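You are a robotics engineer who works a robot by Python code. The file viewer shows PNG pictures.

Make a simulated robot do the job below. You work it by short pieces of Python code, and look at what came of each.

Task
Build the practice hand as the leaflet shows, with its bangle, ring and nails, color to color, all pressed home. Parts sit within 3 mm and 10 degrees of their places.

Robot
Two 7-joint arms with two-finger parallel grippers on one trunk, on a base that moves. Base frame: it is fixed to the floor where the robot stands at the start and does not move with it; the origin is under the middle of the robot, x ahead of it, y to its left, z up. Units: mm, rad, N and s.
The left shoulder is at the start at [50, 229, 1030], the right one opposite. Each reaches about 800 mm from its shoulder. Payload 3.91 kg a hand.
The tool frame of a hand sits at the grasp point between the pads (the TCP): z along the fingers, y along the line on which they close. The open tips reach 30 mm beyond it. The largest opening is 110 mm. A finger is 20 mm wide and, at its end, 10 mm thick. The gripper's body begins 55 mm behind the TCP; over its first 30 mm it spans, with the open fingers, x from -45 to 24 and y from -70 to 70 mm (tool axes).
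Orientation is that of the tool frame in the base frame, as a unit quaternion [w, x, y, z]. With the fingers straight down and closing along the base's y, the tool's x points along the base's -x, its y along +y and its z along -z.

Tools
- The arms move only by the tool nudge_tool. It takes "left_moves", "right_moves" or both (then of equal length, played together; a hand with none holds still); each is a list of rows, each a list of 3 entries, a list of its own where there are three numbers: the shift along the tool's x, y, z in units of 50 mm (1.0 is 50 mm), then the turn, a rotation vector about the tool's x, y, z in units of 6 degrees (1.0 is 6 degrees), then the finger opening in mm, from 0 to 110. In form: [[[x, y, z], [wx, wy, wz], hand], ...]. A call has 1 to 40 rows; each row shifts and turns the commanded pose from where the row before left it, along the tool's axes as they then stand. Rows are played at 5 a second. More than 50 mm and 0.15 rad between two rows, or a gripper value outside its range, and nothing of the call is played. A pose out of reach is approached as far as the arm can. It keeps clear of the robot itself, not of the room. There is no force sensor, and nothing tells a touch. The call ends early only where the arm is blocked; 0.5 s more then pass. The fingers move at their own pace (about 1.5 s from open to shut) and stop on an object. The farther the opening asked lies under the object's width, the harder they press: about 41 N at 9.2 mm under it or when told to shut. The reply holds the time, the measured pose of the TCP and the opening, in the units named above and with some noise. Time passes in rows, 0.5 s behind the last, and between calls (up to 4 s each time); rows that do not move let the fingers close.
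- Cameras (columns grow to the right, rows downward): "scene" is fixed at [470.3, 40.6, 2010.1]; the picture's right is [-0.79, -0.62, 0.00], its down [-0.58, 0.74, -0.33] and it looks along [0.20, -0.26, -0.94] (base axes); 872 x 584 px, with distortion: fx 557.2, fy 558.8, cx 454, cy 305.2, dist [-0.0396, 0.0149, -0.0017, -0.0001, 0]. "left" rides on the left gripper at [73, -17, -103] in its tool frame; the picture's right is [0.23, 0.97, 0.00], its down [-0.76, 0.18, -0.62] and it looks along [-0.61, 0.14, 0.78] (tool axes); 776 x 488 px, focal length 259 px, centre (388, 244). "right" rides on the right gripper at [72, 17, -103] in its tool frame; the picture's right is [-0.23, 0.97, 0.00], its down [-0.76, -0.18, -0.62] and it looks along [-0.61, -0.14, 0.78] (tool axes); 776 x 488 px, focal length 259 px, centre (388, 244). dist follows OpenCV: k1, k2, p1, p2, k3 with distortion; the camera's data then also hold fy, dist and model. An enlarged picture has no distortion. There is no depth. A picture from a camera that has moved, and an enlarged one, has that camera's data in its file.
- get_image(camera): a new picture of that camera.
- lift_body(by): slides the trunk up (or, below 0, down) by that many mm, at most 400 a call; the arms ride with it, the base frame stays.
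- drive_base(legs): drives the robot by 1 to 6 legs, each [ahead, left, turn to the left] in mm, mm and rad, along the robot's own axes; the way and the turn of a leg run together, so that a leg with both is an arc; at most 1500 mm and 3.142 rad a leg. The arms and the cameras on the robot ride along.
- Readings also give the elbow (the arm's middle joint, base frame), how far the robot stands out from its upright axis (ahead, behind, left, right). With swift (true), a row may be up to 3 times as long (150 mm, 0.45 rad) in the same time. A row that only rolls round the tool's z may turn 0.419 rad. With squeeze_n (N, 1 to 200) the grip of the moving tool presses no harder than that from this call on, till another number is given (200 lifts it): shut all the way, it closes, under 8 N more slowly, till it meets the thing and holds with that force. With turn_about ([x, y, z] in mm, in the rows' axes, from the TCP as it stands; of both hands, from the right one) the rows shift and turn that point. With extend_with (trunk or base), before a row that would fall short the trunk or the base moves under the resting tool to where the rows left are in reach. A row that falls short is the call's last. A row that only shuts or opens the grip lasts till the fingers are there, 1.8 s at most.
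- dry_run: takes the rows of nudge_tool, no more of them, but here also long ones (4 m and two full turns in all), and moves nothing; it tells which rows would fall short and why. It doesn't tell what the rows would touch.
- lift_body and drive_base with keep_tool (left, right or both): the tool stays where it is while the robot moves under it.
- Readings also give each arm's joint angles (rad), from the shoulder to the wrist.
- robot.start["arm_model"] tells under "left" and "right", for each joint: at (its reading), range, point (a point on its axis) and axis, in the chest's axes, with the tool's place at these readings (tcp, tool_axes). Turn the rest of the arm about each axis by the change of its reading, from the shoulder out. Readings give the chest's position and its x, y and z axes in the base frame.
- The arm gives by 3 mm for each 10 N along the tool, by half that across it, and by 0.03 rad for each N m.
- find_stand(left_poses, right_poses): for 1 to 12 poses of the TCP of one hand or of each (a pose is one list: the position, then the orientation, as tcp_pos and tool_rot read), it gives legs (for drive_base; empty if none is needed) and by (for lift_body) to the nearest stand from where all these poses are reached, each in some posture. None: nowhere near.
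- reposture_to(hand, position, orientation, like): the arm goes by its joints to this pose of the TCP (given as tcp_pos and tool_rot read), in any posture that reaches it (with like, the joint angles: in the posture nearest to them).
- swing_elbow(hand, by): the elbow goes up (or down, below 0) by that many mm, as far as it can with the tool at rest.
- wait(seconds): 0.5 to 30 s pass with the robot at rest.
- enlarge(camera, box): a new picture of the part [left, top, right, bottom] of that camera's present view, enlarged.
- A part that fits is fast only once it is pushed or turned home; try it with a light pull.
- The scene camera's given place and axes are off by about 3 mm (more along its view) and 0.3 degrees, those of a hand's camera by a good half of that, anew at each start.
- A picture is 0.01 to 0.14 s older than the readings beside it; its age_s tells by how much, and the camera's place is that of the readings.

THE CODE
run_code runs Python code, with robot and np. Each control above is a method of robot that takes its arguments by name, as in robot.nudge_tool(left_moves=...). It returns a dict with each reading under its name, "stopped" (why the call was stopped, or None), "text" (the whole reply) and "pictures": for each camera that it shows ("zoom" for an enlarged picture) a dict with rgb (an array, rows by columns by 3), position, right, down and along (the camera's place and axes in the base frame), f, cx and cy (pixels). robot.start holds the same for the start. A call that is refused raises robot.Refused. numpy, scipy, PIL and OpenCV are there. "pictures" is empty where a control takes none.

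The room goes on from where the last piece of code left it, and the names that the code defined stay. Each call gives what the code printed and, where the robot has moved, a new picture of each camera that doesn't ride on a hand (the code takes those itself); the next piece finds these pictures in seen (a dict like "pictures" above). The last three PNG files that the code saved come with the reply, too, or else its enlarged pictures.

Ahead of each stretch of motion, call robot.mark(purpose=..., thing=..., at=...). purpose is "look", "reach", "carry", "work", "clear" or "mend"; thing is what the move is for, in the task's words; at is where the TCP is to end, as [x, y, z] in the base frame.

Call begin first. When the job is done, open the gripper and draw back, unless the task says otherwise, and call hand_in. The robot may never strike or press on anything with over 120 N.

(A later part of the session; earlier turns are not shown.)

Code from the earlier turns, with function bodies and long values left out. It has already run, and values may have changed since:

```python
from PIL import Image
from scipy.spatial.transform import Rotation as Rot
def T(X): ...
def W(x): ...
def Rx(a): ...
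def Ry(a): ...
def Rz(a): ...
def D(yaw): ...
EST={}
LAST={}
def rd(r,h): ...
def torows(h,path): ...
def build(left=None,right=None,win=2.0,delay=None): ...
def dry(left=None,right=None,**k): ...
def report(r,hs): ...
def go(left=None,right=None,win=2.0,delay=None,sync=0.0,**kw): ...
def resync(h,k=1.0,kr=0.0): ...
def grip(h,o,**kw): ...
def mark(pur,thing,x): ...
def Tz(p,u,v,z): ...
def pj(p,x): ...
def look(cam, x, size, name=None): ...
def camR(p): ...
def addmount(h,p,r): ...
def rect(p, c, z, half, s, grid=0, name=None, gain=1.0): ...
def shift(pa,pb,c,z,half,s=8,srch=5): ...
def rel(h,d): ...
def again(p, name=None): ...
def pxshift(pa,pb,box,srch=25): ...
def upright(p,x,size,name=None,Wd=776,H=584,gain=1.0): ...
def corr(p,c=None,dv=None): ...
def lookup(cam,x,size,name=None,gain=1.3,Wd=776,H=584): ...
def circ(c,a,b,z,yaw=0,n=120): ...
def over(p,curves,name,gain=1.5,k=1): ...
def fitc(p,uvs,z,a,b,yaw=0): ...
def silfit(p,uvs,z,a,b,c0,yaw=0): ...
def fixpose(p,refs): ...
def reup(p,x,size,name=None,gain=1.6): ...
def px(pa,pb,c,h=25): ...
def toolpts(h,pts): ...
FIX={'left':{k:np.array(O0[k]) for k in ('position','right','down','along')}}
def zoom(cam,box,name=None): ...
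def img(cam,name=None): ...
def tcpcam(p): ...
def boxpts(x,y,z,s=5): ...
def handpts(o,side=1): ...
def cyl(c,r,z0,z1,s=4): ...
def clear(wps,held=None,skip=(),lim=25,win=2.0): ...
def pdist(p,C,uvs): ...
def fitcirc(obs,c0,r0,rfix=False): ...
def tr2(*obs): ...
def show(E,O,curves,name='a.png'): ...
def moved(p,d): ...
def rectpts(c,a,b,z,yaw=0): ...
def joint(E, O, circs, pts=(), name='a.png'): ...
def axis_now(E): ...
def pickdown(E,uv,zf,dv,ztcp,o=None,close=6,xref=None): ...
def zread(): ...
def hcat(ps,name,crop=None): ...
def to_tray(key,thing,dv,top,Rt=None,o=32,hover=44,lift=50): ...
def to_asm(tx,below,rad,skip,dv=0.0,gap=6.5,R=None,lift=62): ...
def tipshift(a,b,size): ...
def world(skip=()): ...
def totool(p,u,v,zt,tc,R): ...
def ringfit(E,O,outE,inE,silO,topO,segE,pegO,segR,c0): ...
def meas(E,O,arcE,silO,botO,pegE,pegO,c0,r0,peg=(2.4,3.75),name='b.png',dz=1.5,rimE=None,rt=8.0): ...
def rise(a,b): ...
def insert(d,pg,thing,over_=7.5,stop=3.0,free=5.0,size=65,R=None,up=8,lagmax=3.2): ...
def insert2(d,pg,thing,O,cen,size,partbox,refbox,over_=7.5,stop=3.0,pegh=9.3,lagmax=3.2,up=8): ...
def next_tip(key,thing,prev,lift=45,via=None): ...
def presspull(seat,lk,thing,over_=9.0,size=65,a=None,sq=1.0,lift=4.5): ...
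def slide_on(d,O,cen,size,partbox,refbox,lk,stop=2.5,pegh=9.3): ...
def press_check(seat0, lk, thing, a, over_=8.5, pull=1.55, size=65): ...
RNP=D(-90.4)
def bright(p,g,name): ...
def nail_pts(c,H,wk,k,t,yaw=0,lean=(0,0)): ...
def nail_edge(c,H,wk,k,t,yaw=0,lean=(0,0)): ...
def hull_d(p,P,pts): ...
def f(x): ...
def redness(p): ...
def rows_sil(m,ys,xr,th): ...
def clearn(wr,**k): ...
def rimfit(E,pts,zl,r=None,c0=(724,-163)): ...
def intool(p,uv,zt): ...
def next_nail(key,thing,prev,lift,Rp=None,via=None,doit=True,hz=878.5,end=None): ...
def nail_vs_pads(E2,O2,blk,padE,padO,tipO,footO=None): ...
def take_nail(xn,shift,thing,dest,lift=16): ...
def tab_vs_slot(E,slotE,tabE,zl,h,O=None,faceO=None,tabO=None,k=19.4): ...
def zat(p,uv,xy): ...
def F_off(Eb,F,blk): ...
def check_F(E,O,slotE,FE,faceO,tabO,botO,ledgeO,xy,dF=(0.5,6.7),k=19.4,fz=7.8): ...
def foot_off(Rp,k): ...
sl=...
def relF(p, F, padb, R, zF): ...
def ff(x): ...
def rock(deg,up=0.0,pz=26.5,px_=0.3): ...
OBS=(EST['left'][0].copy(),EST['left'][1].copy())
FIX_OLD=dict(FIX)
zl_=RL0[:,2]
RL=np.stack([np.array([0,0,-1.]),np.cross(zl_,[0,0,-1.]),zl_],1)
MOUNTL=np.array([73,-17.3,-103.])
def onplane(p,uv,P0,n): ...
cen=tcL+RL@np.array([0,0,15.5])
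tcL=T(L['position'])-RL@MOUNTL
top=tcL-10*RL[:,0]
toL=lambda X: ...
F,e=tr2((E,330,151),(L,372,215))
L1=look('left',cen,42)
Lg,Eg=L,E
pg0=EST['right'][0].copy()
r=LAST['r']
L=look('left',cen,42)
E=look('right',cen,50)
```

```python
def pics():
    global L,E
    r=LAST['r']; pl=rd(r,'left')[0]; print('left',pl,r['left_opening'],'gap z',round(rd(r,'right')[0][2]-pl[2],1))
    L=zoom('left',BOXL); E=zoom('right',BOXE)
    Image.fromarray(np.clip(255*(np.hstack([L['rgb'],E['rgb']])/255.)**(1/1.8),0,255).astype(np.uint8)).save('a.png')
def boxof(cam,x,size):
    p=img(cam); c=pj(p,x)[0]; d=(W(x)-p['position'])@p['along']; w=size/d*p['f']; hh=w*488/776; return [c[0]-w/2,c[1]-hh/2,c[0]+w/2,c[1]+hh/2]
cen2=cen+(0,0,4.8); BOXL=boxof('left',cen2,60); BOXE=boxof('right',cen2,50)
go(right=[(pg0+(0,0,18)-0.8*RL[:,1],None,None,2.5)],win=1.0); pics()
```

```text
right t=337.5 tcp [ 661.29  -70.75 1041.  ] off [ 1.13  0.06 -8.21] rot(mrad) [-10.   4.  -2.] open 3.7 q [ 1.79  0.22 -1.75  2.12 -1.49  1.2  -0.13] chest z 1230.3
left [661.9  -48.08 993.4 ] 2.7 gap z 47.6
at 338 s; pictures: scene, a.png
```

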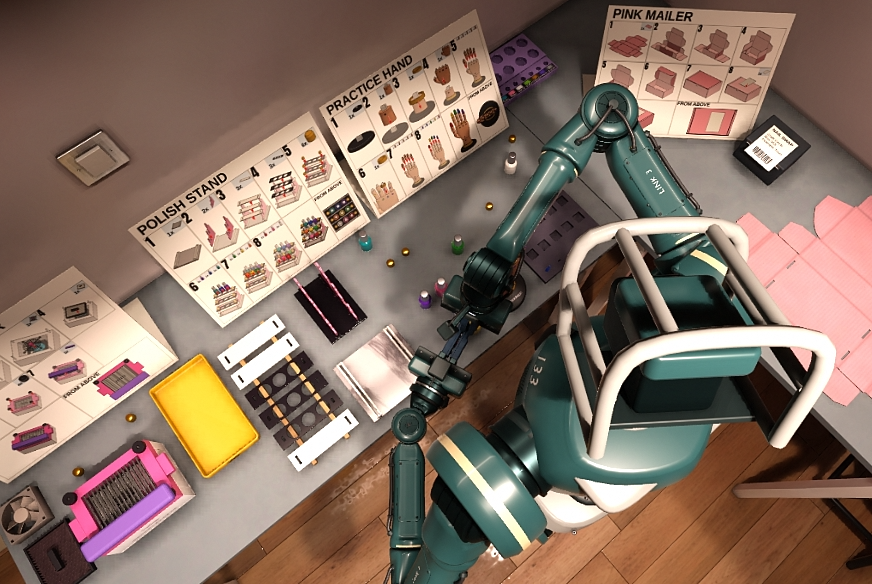

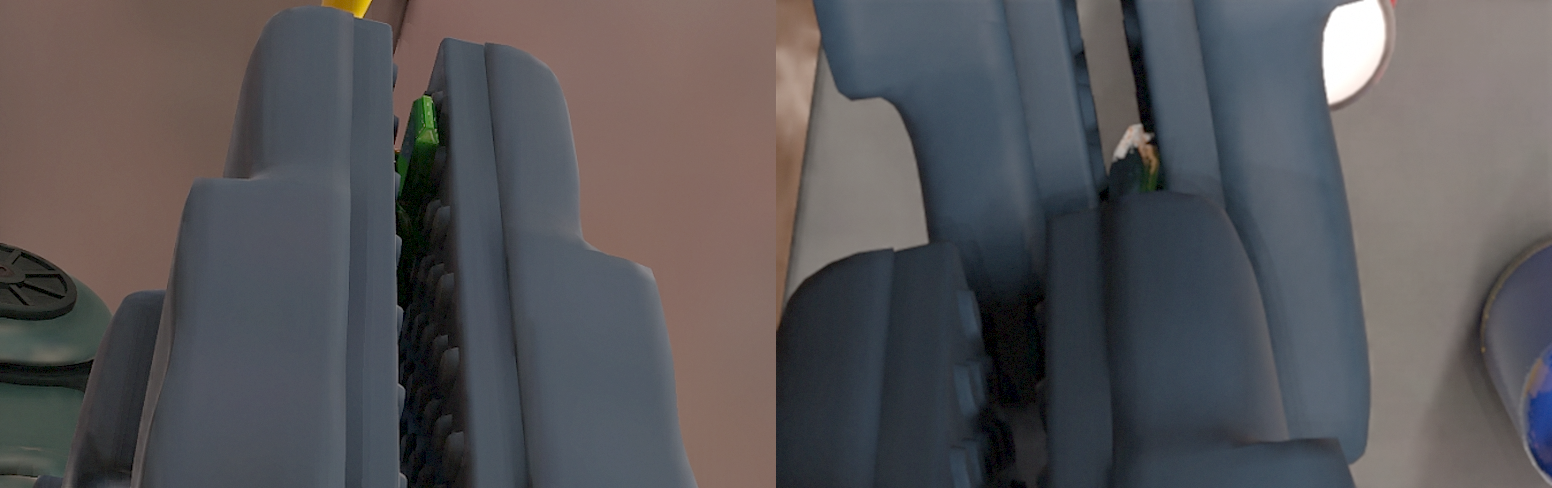

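```python
def rock2(deg,up=0.0,pz=26.5,px_=0.3):
    p0,R0=EST['right'][0].copy(),EST['right'][1].copy(); piv=p0+R0@np.array([px_,0,pz]); wp=[]
    for f_ in (0.25,0.5,0.75,1):
        dR=Rot.from_rotvec(R0[:,1]*np.radians(deg*f_)).as_matrix()
        wp.append((piv+dR@(p0-piv)+np.array([0,0,1])*up*f_,dR@R0,None,3,abs(deg)/4/3.5))
    go(right=wp,win=1.0); pics()
rock2(12,up=2)
```

```text
right t=339.0 tcp [ 663.44  -76.31 1042.3 ] off [ 1.03 -0.67 -7.44] rot(mrad) [-12.   2.   4.] open 3.4 q [ 1.71  0.38 -1.73  2.16 -1.49  1.06 -0.25] chest z 1229.6
left [661.31 -47.29 993.1 ] 2.7 gap z 49.2
at 339 s; pictures: scene, a.png
```

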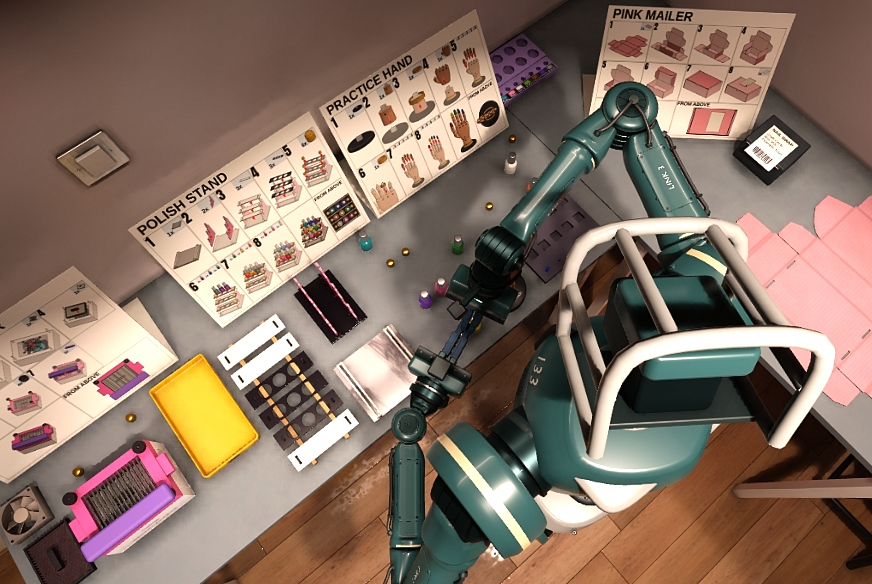

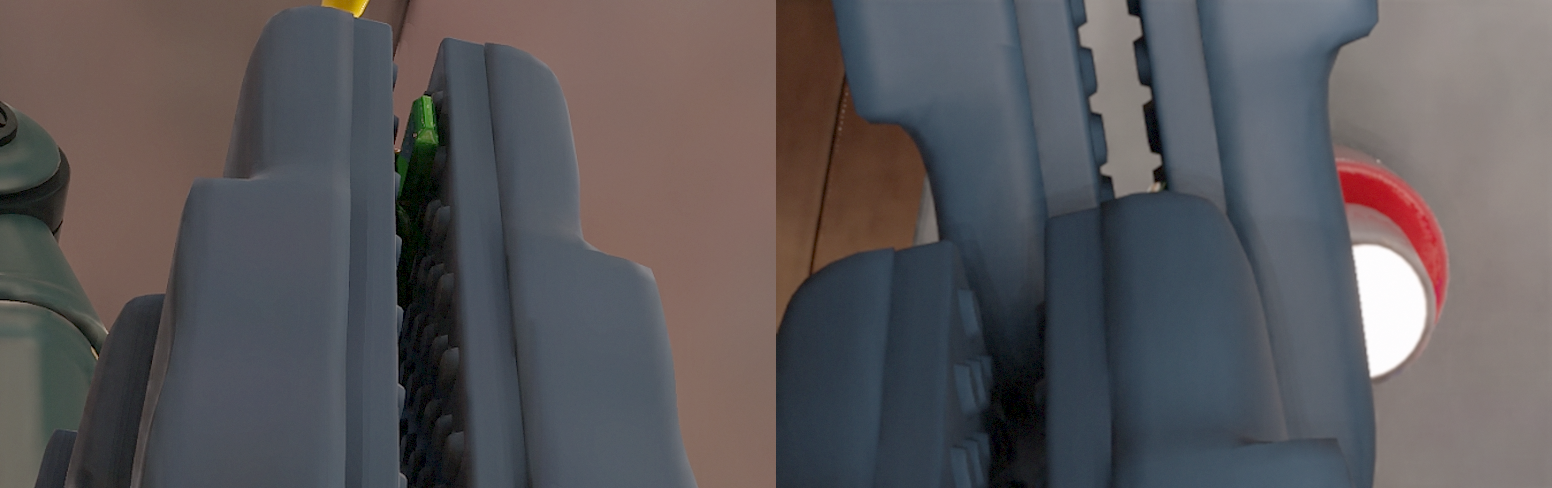

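```python
rock2(-20.4,up=3,pz=28)
```

```text
right t=340.7 tcp [ 658.64  -66.21 1054.8 ] off [0.3  0.6  0.13] rot(mrad) [ 3. -2.  5.] open 4.0 q [ 1.87  0.12 -1.74  2.08 -1.43  1.3  -0.08] chest z 1229.6
left [660.54 -48.89 982.8 ] 2.7 gap z 72.0
at 341 s; pictures: scene, a.png
```

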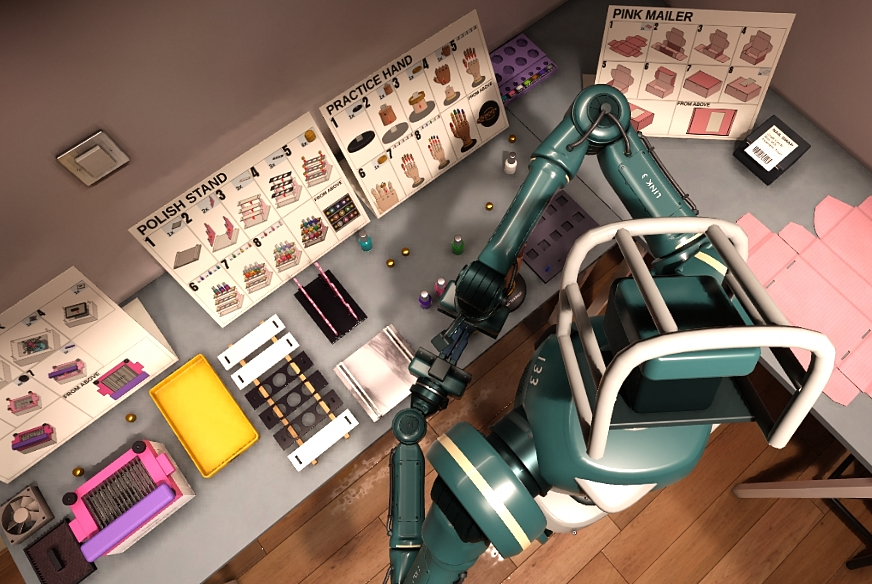

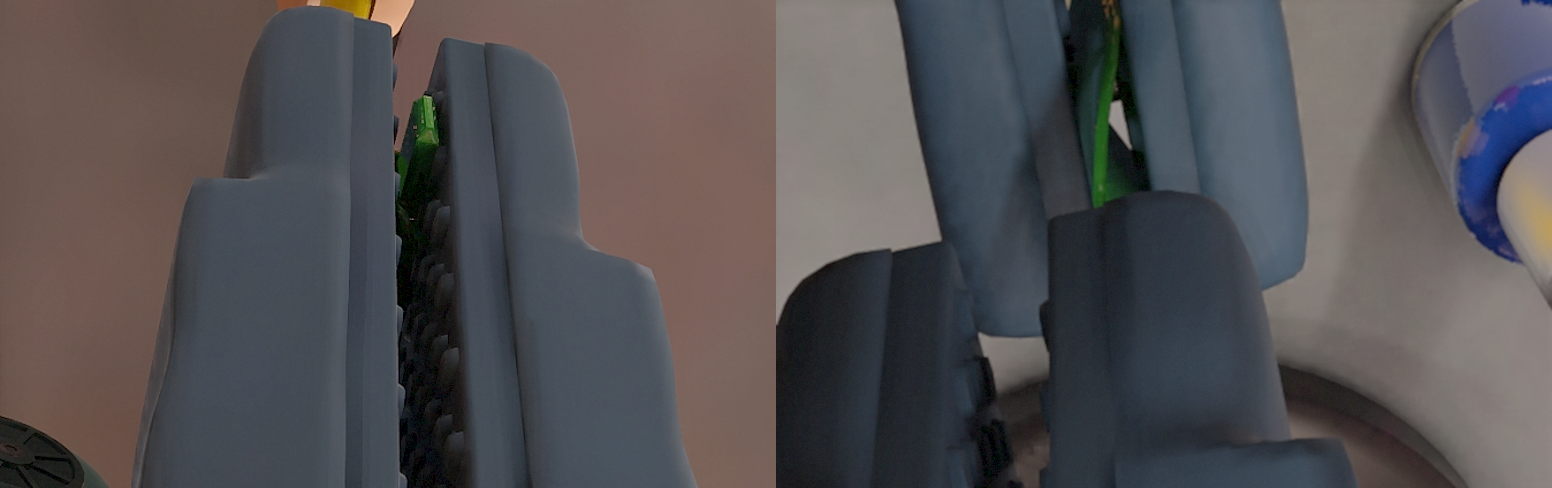

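```python
Rq=Rz(22)@D(-90); print(Rq[:,1],RL[:,1])
pl=np.array([660.9,-48.1,983.1]); ntop=pl+15.5*zl_+(0,0,25)
t=ntop+(-0.9,-0.9,30+4)
mark('mend','green nail',t-(0,0,13))
go(right=[(t+(0,0,6),Rq,14,8,1.5),(t,None,14,6)],win=1.2)
E=look('right',ntop-(0,0,10),44); bright(E,1.9,'a.png')
L=look('left',ntop,60); bright(L,1.8,'b.png')
```

```text
[0.93 0.37 0.  ] [0.93 0.37 0.  ]
right t=341.9 tcp [ 666.13  -62.1  1041.9 ] off [ 0.32  1.28 -0.2 ] rot(mrad) [-0. -4.  1.] open 14.1 q [ 1.83  0.09 -1.77  2.   -1.4   1.31 -0.1 ] chest z 1229.6
at 342 s; pictures: scene, a.png, b.png
```

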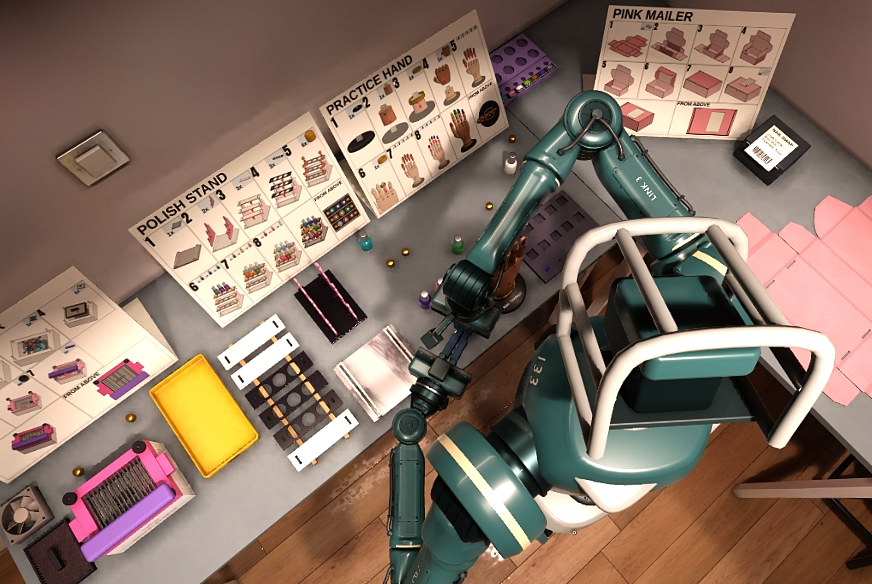

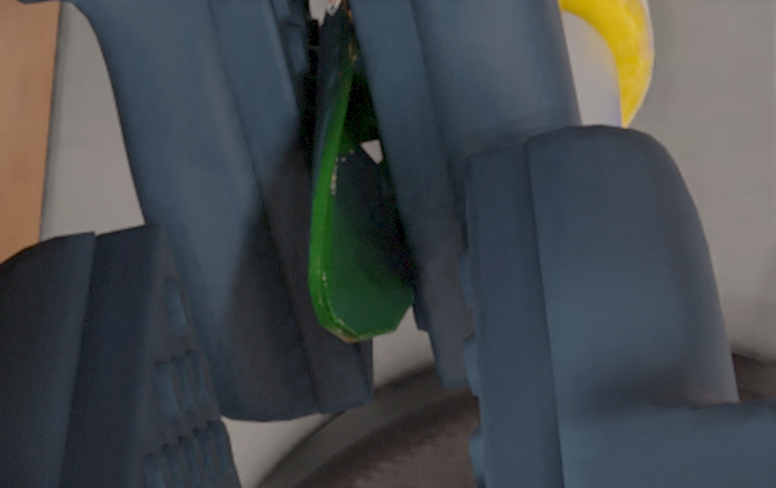

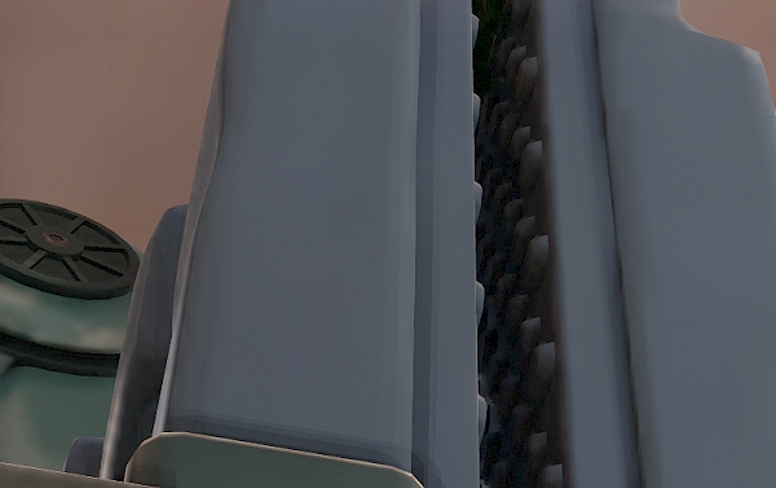

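```python
R=EST['right'][1]; tc=tcpcam(E); it=lambda uv,z_:np.round(totool(E,*uv,z_,tc,R),2)
print('right pads',it((469,157),30),it((163,224),30))
print('left back edge',it((354,10),48.8),it((443,384),48.8),' front edge',it((273,5),48.8),it((373,402),48.8))
print('F',it((333,3),63),'tip',it((335,328),33.8),'-v shoulder',it((413,300),45))
# same features of the yellow nail just before its grip, for reference (tool z of F 50.6, tip 20.8)
```

```text
right pads [ 9.87  8.23 30.  ] [ 9.82 -7.7  30.  ]
left back edge [10.97  2.68 48.8 ] [-13.27   2.61  48.8 ]  front edge [12.27 -1.61 48.8 ] [-13.52  -1.78  48.8 ]
F [ 5.85  0.29 63.  ] tip [-0.03 -1.01 33.8 ] -v shoulder [-5.29  2.4  45.  ]
at 342 s; pictures: none, as the robot has not moved
```

```python
go(right=[(rel('right',(0,0,-13.2)),None,12,6)],win=1.2)
E=look('right',ntop-(0,0,12),44); tc=tcpcam(E); Ea=E
grip('right',0,squeeze_n=20)
E=look('right',ntop-(0,0,12),44); Image.fromarray(np.clip(255*(np.hstack([Ea['rgb'],E['rgb']])/255.)**(1/1.9),0,255).astype(np.uint8)).save('a.png')
print(LAST['r']['left_opening'])
```

```text
right t=343.0 tcp [ 666.    -62.43 1028.5 ] off [ 0.19  0.94 -0.4 ] rot(mrad) [-0. -4.  1.] open 11.9 q [ 1.81  0.09 -1.79  2.   -1.44  1.29 -0.09] chest z 1229.6
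right t=344.0 tcp [ 666.48  -62.74 1027.6 ] off [ 0.67  0.64 -1.3 ] rot(mrad) [ 3. -6.  3.] open 2.3 q [ 1.81  0.09 -1.8   2.   -1.44  1.29 -0.09] chest z 1229.6
2.7
at 344 s; pictures: scene, a.png
```

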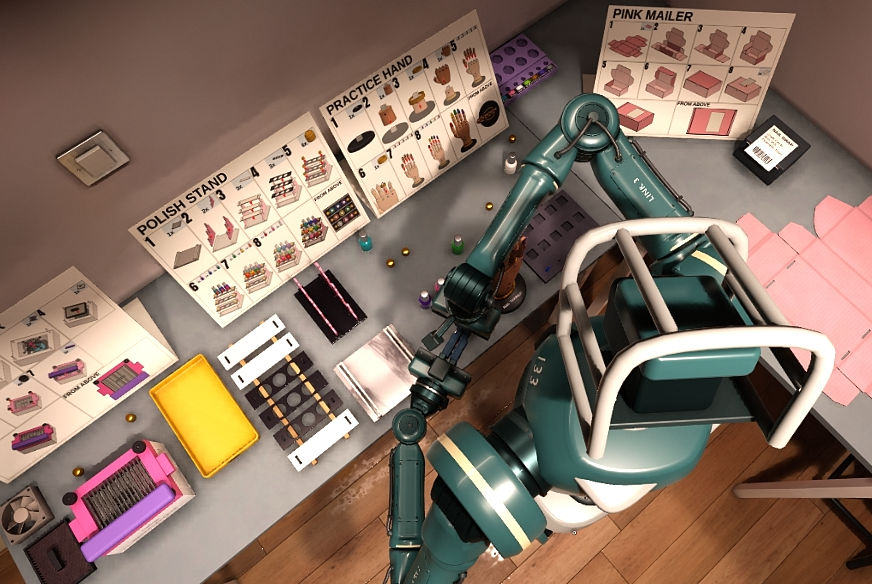

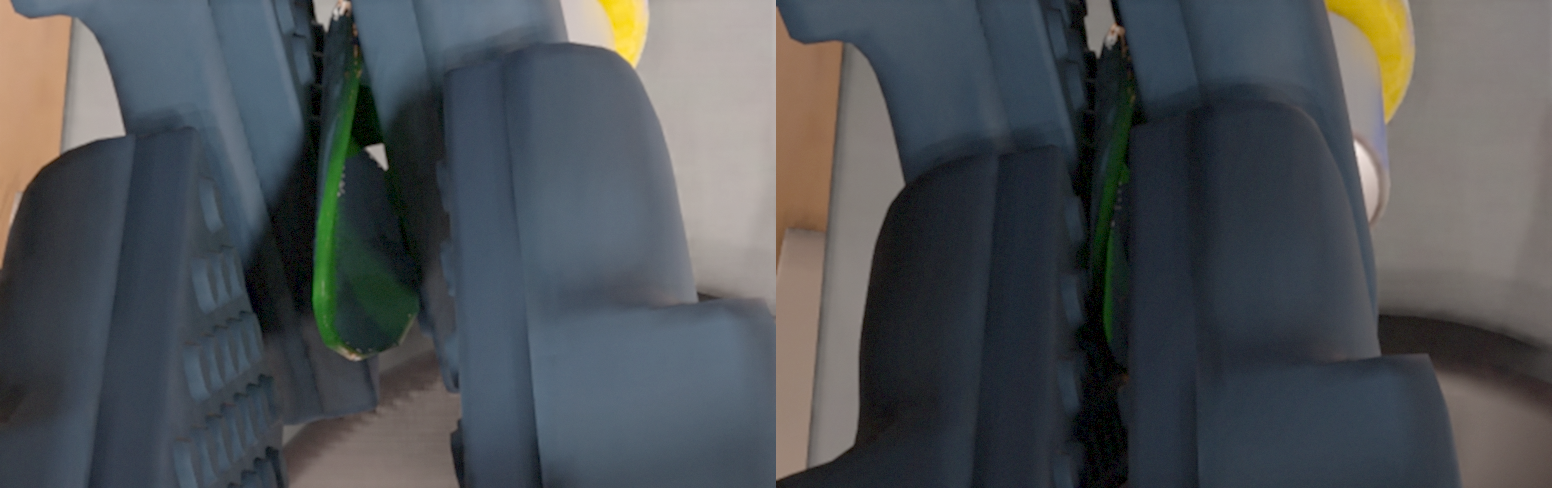

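```python
grip('left',30)
print(LAST['r']['right_opening'])
cen=pl+15.5*zl_
L=look('left',cen+(0,0,3),50); bright(L,1.8,'a.png')
E=look('right',ntop-(0,0,16),44); bright(E,1.9,'b.png')
```

```text
left t=344.8 tcp [660.69 -48.65 982.7 ] off [-0.31 -0.65 -0.3 ] rot(mrad) [ 1.  6. -3.] open 29.8 q [-0.41  0.67 -0.37  2.27  1.92 -0.52 -1.51] chest z 1229.6
2.4
at 345 s; pictures: scene, a.png, b.png
```

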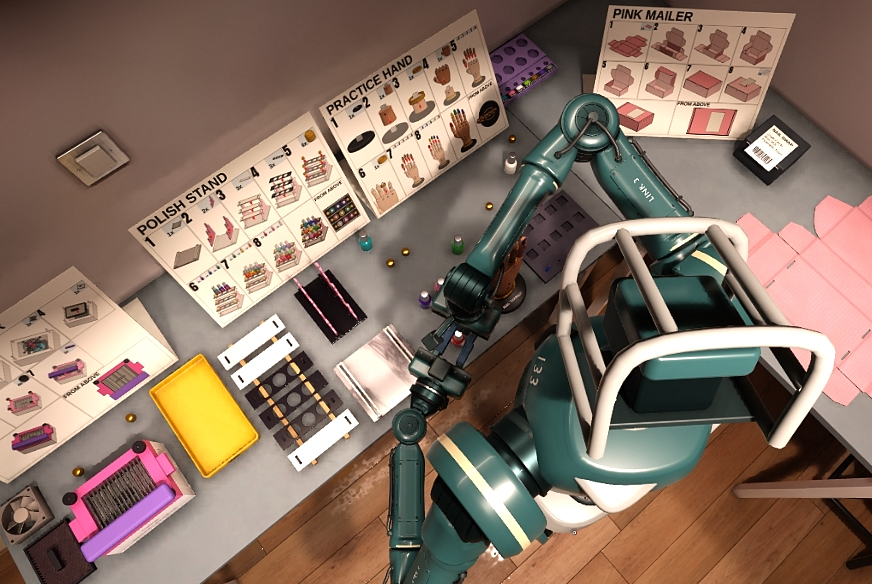

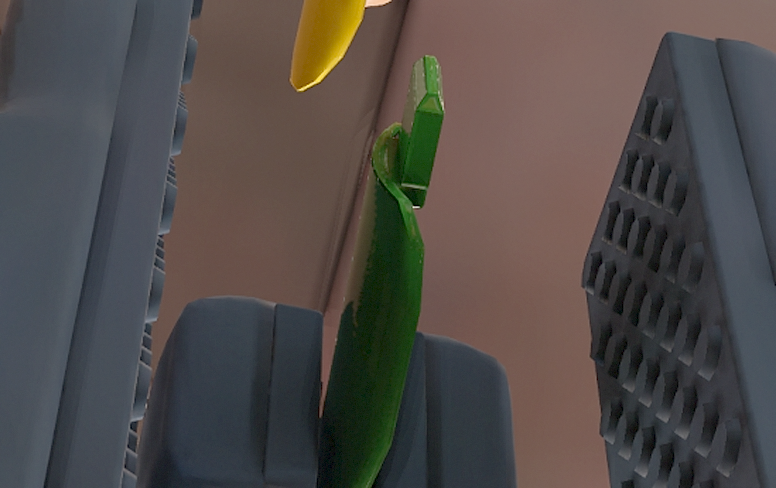

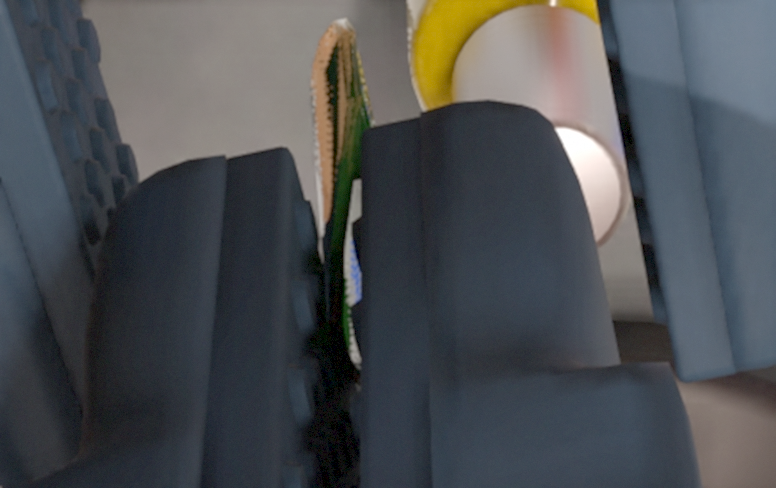

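```python
tcL=T(L['position'])-RL@MOUNTL
F,e=tr2((E,341,21),(L,421,237)); print('F',toL(F),e, 'in right tool',Rq.T@(F-tcpcam(E)))
for n_,uv,z_ in [('tab bottom +v',(431,99),12.5),('tab bottom -v',(428,57),18.5),('tab top +v',(415,187),12.1),('ridge foot',(373,160),15.5),('ridge mid',(348,290),15.5),('ridge up',(321,420),15.5),('rim knee',(423,255),8.2),('rim shoulder',(390,440),8.2)]:
    print(n_,toL(onplane(L,uv,tcL+z_*RL[:,2],RL[:,2])))
print('rel pad',relF(E,(341,21),(362,129),Rq,50.0),' yellow was [-4.03 -1.82 20.6] at opening 2.1')
```

```text
F [ 4.12 -1.08  8.28] 0.65 in right tool [ 8.38  1.28 48.42]
tab bottom +v [11.13 -1.5  12.5 ]
tab bottom -v [10.72 -1.5  18.5 ]
tab top +v [ 5.24 -1.03 12.1 ]
ridge foot [ 4.53 -3.52 15.5 ]
ridge mid [-5.31 -2.88 15.5 ]
ridge up [-16.1   -2.31  15.5 ]
rim knee [ 3.01 -0.02  8.2 ]
rim shoulder [-11.19   1.34   8.2 ]
rel pad [-2.45 -1.72 20.  ]  yellow was [-4.03 -1.82 20.6] at opening 2.1
at 345 s; pictures: none, as the robot has not moved
```

```python
Rg3=Ry(-3.2)@RNP
tabT=np.array([1.0,-1.4,56.3])
tgt=np.array([722.7-2.5,-215.0,1031.0+4.5])-Rg3@tabT-np.array([1.0,1.2,0.2]); print(tgt)
p=EST['right'][0].copy()
wr=[(p+(0,0,42),None,None,20),(np.array([680,-130,1105]),None,None,36),(tgt+(-14,3,30),Rg3,None,36),(tgt+(-2,0,17),None,None,16),(tgt,None,None,10)]
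wl=[(OBS[0],OBS[1],56,30)]
clearn(wr,lim=25)
paths,a_=build(wl,wr,delay={'left':4}); print(len(paths['left']))
for i in (3,4,5,6,7): print(paths['right'][i][0],paths['left'][i][1][:,0],paths['left'][i][2])
```

```text
[ 717.45 -217.21 1091.59]
12 rows; near: {('fingers', 'left hand'): (6.8, 0), ('fingers', 'finger y'): (12.0, 11)}
nail: {'left hand': (11.7, 0), 'finger y': (9.4, 8), 'finger g': (0.3, 9), 'finger b': (4.4, 11)}
18
[ 671.83  -91.67 1085.24] [ 0.  0. -1.] 30
[ 678.7  -122.41 1099.61] [-0.03 -0.01 -1.  ] 56
[ 686.21 -152.14 1109.15] [-0.12 -0.05 -0.99] 56
[ 694.18 -180.93 1115.03] [-0.24 -0.1  -0.97] 56
[ 702.7  -204.59 1117.35] [-0.35 -0.14 -0.92] 56
at 345 s; pictures: none, as the robot has not moved
```

```python
mark('carry','green nail',tgt+(2.5,0,-10.5))
go(left=wl,right=wr,delay={'left':4})
FIX.clear(); ps=[img('left') for _ in range(6)]
FIX['left']={k_:np.mean([p_[k_] for p_ in ps],0) for k_ in ('position','right','down','along')}
Rm=np.stack([FIX['left'][k_] for k_ in ('right','down','along')],1); U_,_,V_=np.linalg.svd(Rm); Rm=U_@V_
for i,k_ in enumerate(('right','down','along')): FIX['left'][k_]=Rm[:,i]
print(FIX['left']['position'],FIX_OLD['left']['position'],Rot.from_matrix(Rm@np.stack([FIX_OLD['left'][k_] for k_ in ('right','down','along')],1).T).as_rotvec()*1000)
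O=lookup('left',sl+(0,0,8),40,'a.png',gain=1.8)
E=look('right',sl+(0,2,4),28); bright(E,1.8,'b.png')
Ow=lookup('left',sl+(0,0,15),90,'c.png',gain=1.6)
```

```text
left t=348.9 tcp [662.7  -47.08 982.1 ] off [ 1.7   0.92 -0.9 ] rot(mrad) [-3.  4. -0.] open 55.6 q [-0.23  0.89 -0.62  2.26  2.39 -0.3  -0.33] chest z 1230.2
right t=348.9 tcp [ 718.4  -215.62 1090.9 ] off [ 0.95  1.59 -0.69] rot(mrad) [ 2. -2. -0.] open 2.4 q [ 1.96  0.66 -1.78  2.21 -1.37  1.41 -0.07] chest z 1230.2
[547.9 -99.1 999.6] [ 547.1 -100.3  999.3] [-1.64  2.88  0.05]
at 349 s; pictures: scene, a.png, b.png, c.png
```

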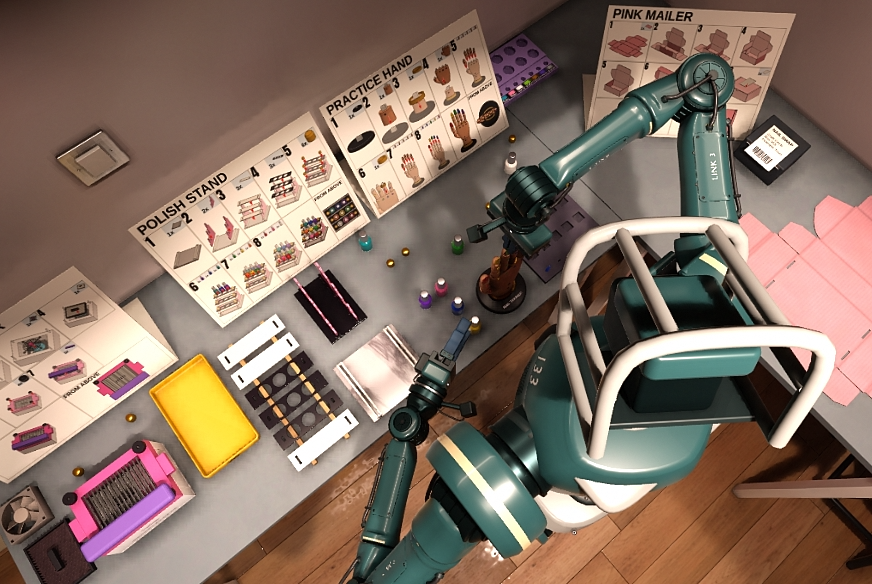

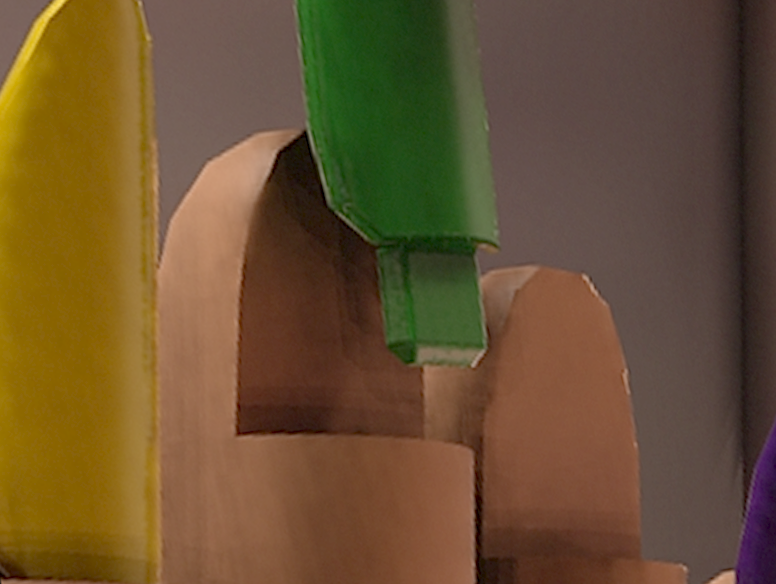

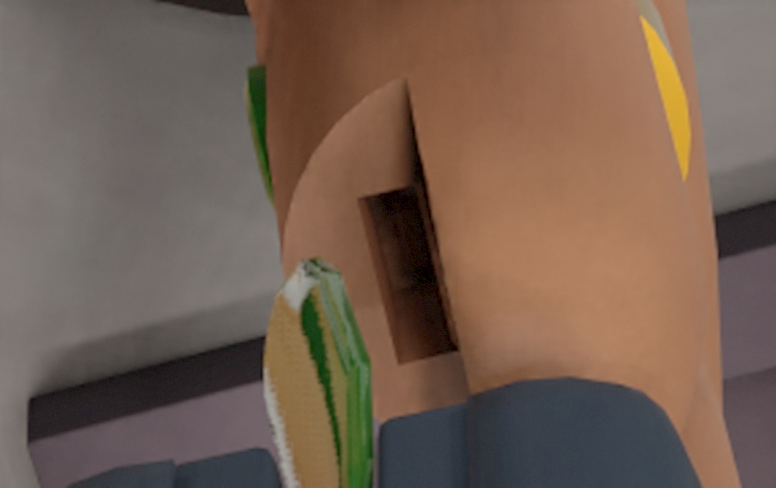

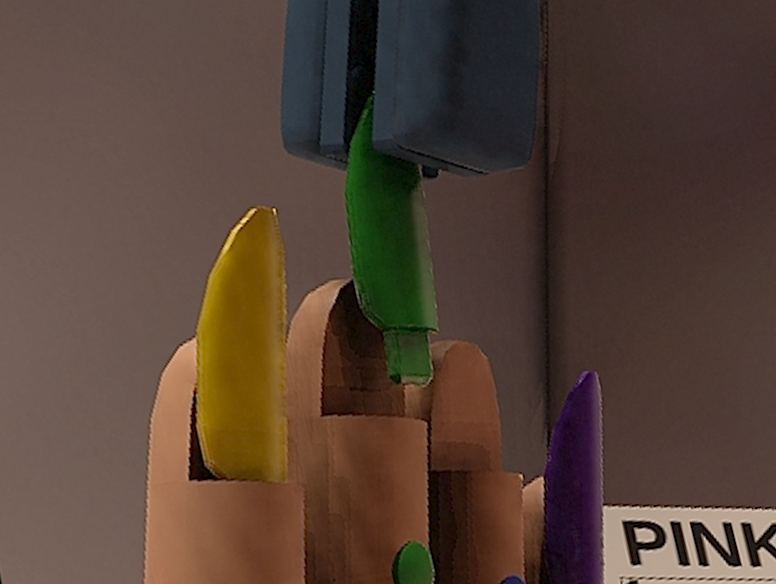

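```python
print('rel pad now',relF(E,(316,261),(379,427),Rg3,50.0),'(after hand-over [-2.45 -1.72])')
d,h=check_F(E,O,[(359,198),(414,186),(399,365),(457,351),(407,78)],(316,261),(236,425),(386,487),(437,366),(236,435),(718.5,-215),dF=(0.5,6.6))
Ew=look('right',sl+(0,0,22),36); bright(Ew,2.0,'b.png')
Ot=lookup('left',sl+(0,0,24),44,'a.png',gain=2.0)
```

```text
rel pad now [-2.06 -2.94 20.  ] (after hand-over [-2.45 -1.72])
h 4.16 slot corners [[720.14, -212.0], [722.49, -212.08], [720.07, -219.7], [722.62, -219.71], [723.25, -207.51]] move [ 3.47 -0.11] side view wants -3.82 hand view gives -2.78
at 349 s; pictures: b.png, a.png
```

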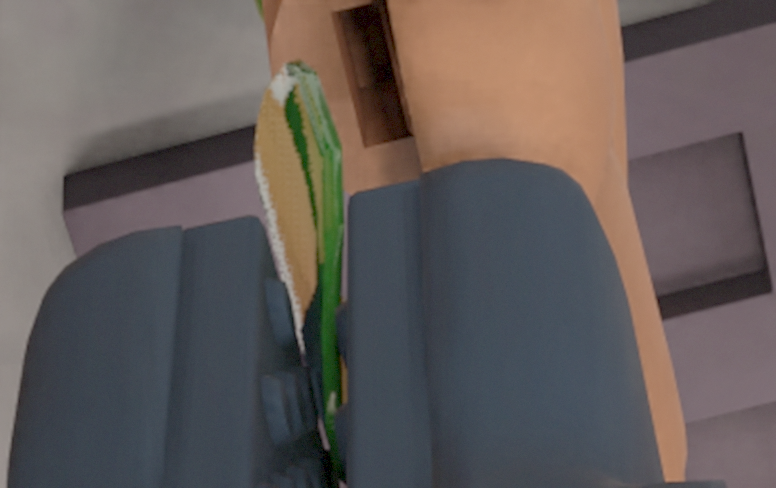

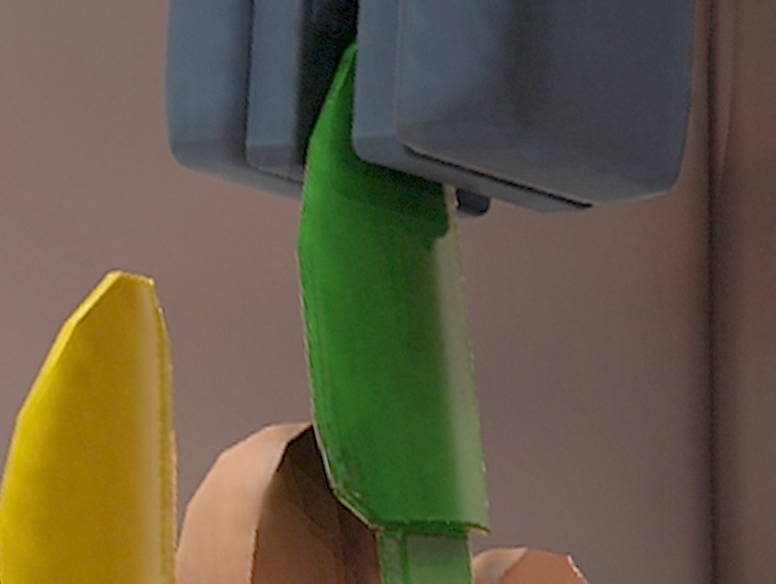

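```python
p0,R0=EST['right'][0].copy(),EST['right'][1].copy()
pivrel=R0@np.array([0.8,-3.2,56.3]); dR=Ry(-5.3)@Rx(3.5)
p1=p0+pivrel-dR@pivrel+np.array([3.3,0.4,-(h-1.9)]); print(p1-p0)
go(right=[(p1,dR@R0,None,3,1.5)],win=1.0); pivrel=dR@pivrel
O=lookup('left',sl+(0,0,8),40,'a.png',gain=1.8)
E=look('right',sl+(0,2,4),28); bright(E,1.8,'b.png')
```

```text
[-1.89 -3.04 -2.66]
right t=349.9 tcp [ 716.83 -218.73 1087.9 ] off [ 1.28  1.52 -1.03] rot(mrad) [-1. -1.  1.] open 2.4 q [ 1.96  0.72 -1.78  2.3  -1.48  1.35 -0.01] chest z 1230.2
at 350 s; pictures: scene, a.png, b.png
```

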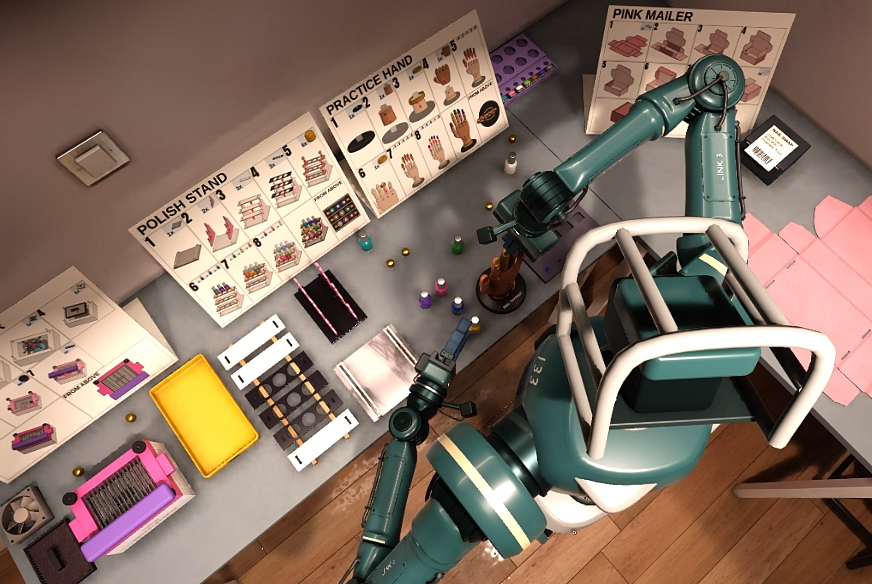

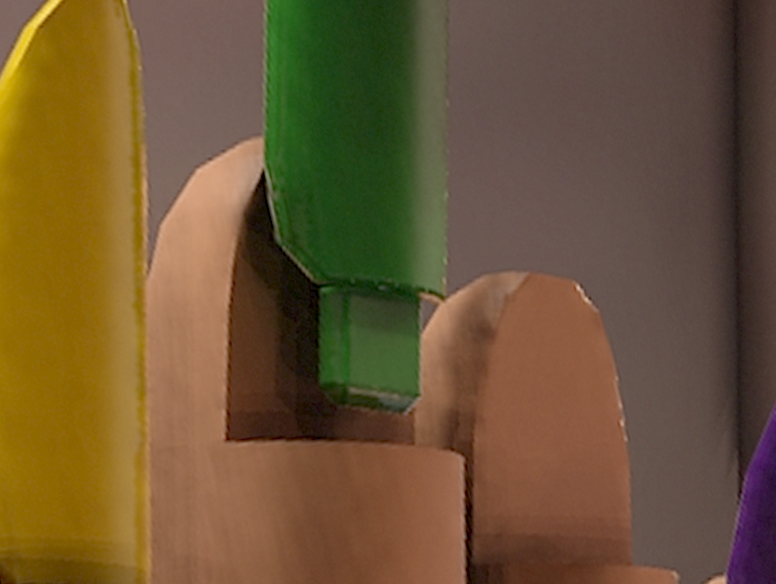

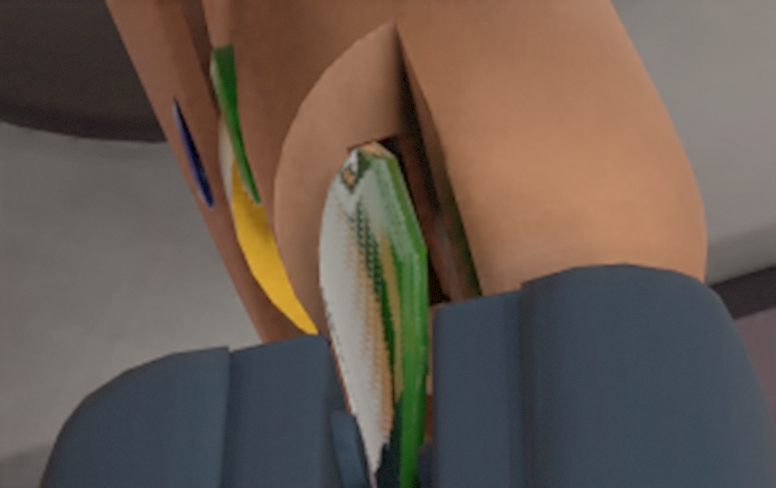

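```python
d,h=check_F(E,O,[(347,148),(399,136),(395,18)],(370,143),(226,414),(319,420),(370,408),(226,441),(721,-215),dF=(0.5,6.6))
```

```text
h 2.31 slot corners [[720.5, -209.68], [722.69, -209.8], [723.72, -205.03]] move [ 1.13 -0.75] side view wants -0.9 hand view gives -0.5
at 350 s; pictures: none, as the robot has not moved
```

```python
go(right=[(rel('right',(1.2,-0.4,-1.2)),None,None,4,1.0)],win=1.0)
O=lookup('left',sl+(0,0,8),40,'a.png',gain=1.8)
E=look('right',sl+(0,2,4),28); bright(E,1.8,'b.png')
```

```text
right t=350.5 tcp [ 717.56 -219.7  1087.7 ] off [ 0.81  0.95 -0.03] rot(mrad) [ 1.  3. -2.] open 2.4 q [ 1.95  0.72 -1.79  2.3  -1.48  1.35 -0.02] chest z 1230.2
at 351 s; pictures: scene, a.png, b.png
```

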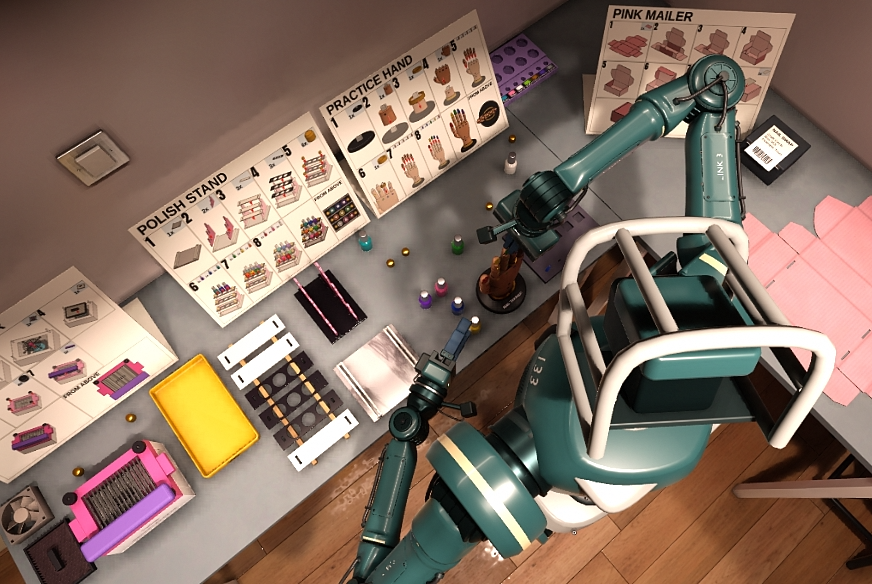

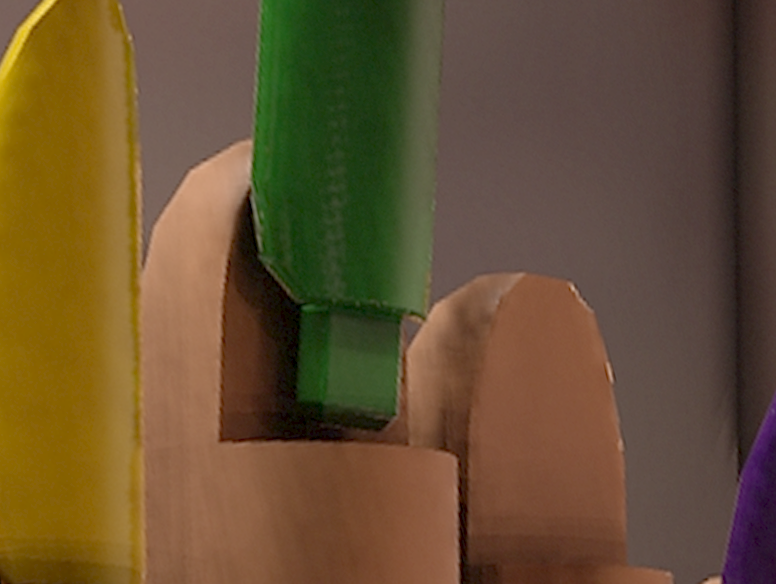

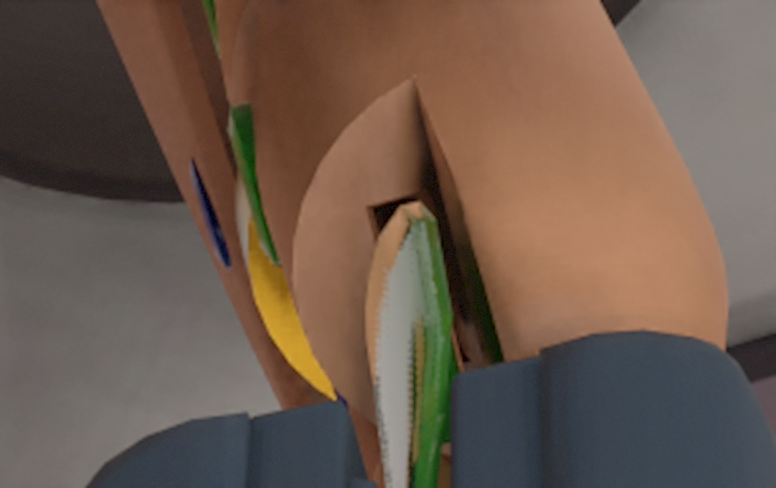

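```python
d,h=check_F(E,O,[(367,207),(414,76)],(412,203),(220,408),(297,399),(348,428),(220,442),(722,-215),dF=(0.5-0.3,6.6))
```

```text
h 1.32 slot corners [[720.69, -212.29], [723.87, -207.59]] move [-0.04 -0.12] side view wants -0.11 hand view gives 0.1
at 351 s; pictures: none, as the robot has not moved
```

```python
p0=EST['right'][0].copy(); seat0=p0+(0,0,-(h+6.0)); lk=sl+(0,0,14)
a0=lookup('left',lk,45,gain=1.8)
mark('work','green nail pressed home',seat0)
go(right=[(p0+(0,0,-6.0),None,None,2)],win=1.0)
a=lookup('left',lk,45,gain=1.8); hcat([a0,a],'a.png',(140,700))
```

```text
right t=351.6 tcp [ 717.73 -219.56 1082.7 ] off [0.98 1.09 0.97] rot(mrad) [ 0. -2.  1.] open 2.4 q [ 1.94  0.72 -1.79  2.3  -1.5   1.34 -0.01] chest z 1230.2
at 352 s; pictures: scene, a.png
```

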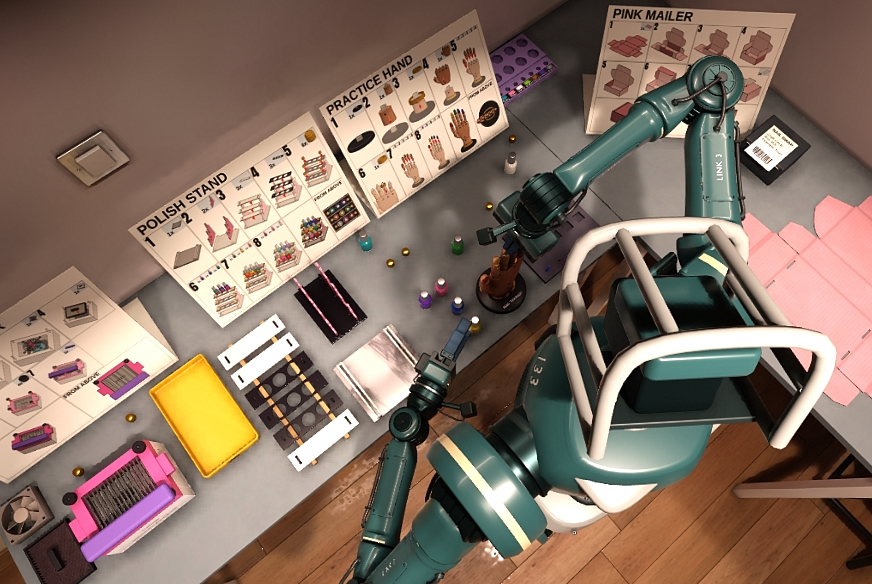

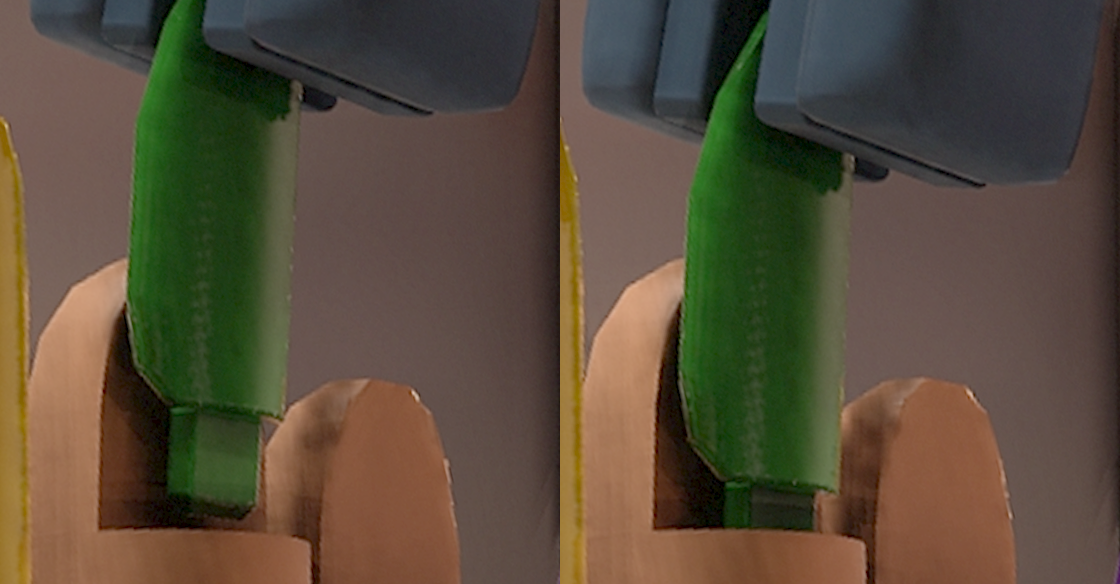

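```python
p0,R0=EST['right'][0].copy(),EST['right'][1].copy()
dR=Ry(2.0); seat0=seat0+pivrel-dR@pivrel; Rs=dR@R0
go(right=[(seat0-(0,0,1),Rs,None,2.5),(seat0-(0,0,6.5),None,None,2.5),(seat0-(0,0,6.5),None,None,4,2.5),(seat0-(0,0,1.5),None,None,4)],win=1.0); b=lookup('left',lk,45,gain=1.8)
hcat([a,b],'a.png',(140,700))
```

```text
right t=353.6 tcp [ 721.36 -220.19 1080.5 ] off [2.65 0.46 1.44] rot(mrad) [ 3. -5. -2.] open 2.4 q [ 1.93  0.72 -1.79  2.27 -1.47  1.34 -0.04] chest z 1230.0
at 354 s; pictures: scene, a.png
```

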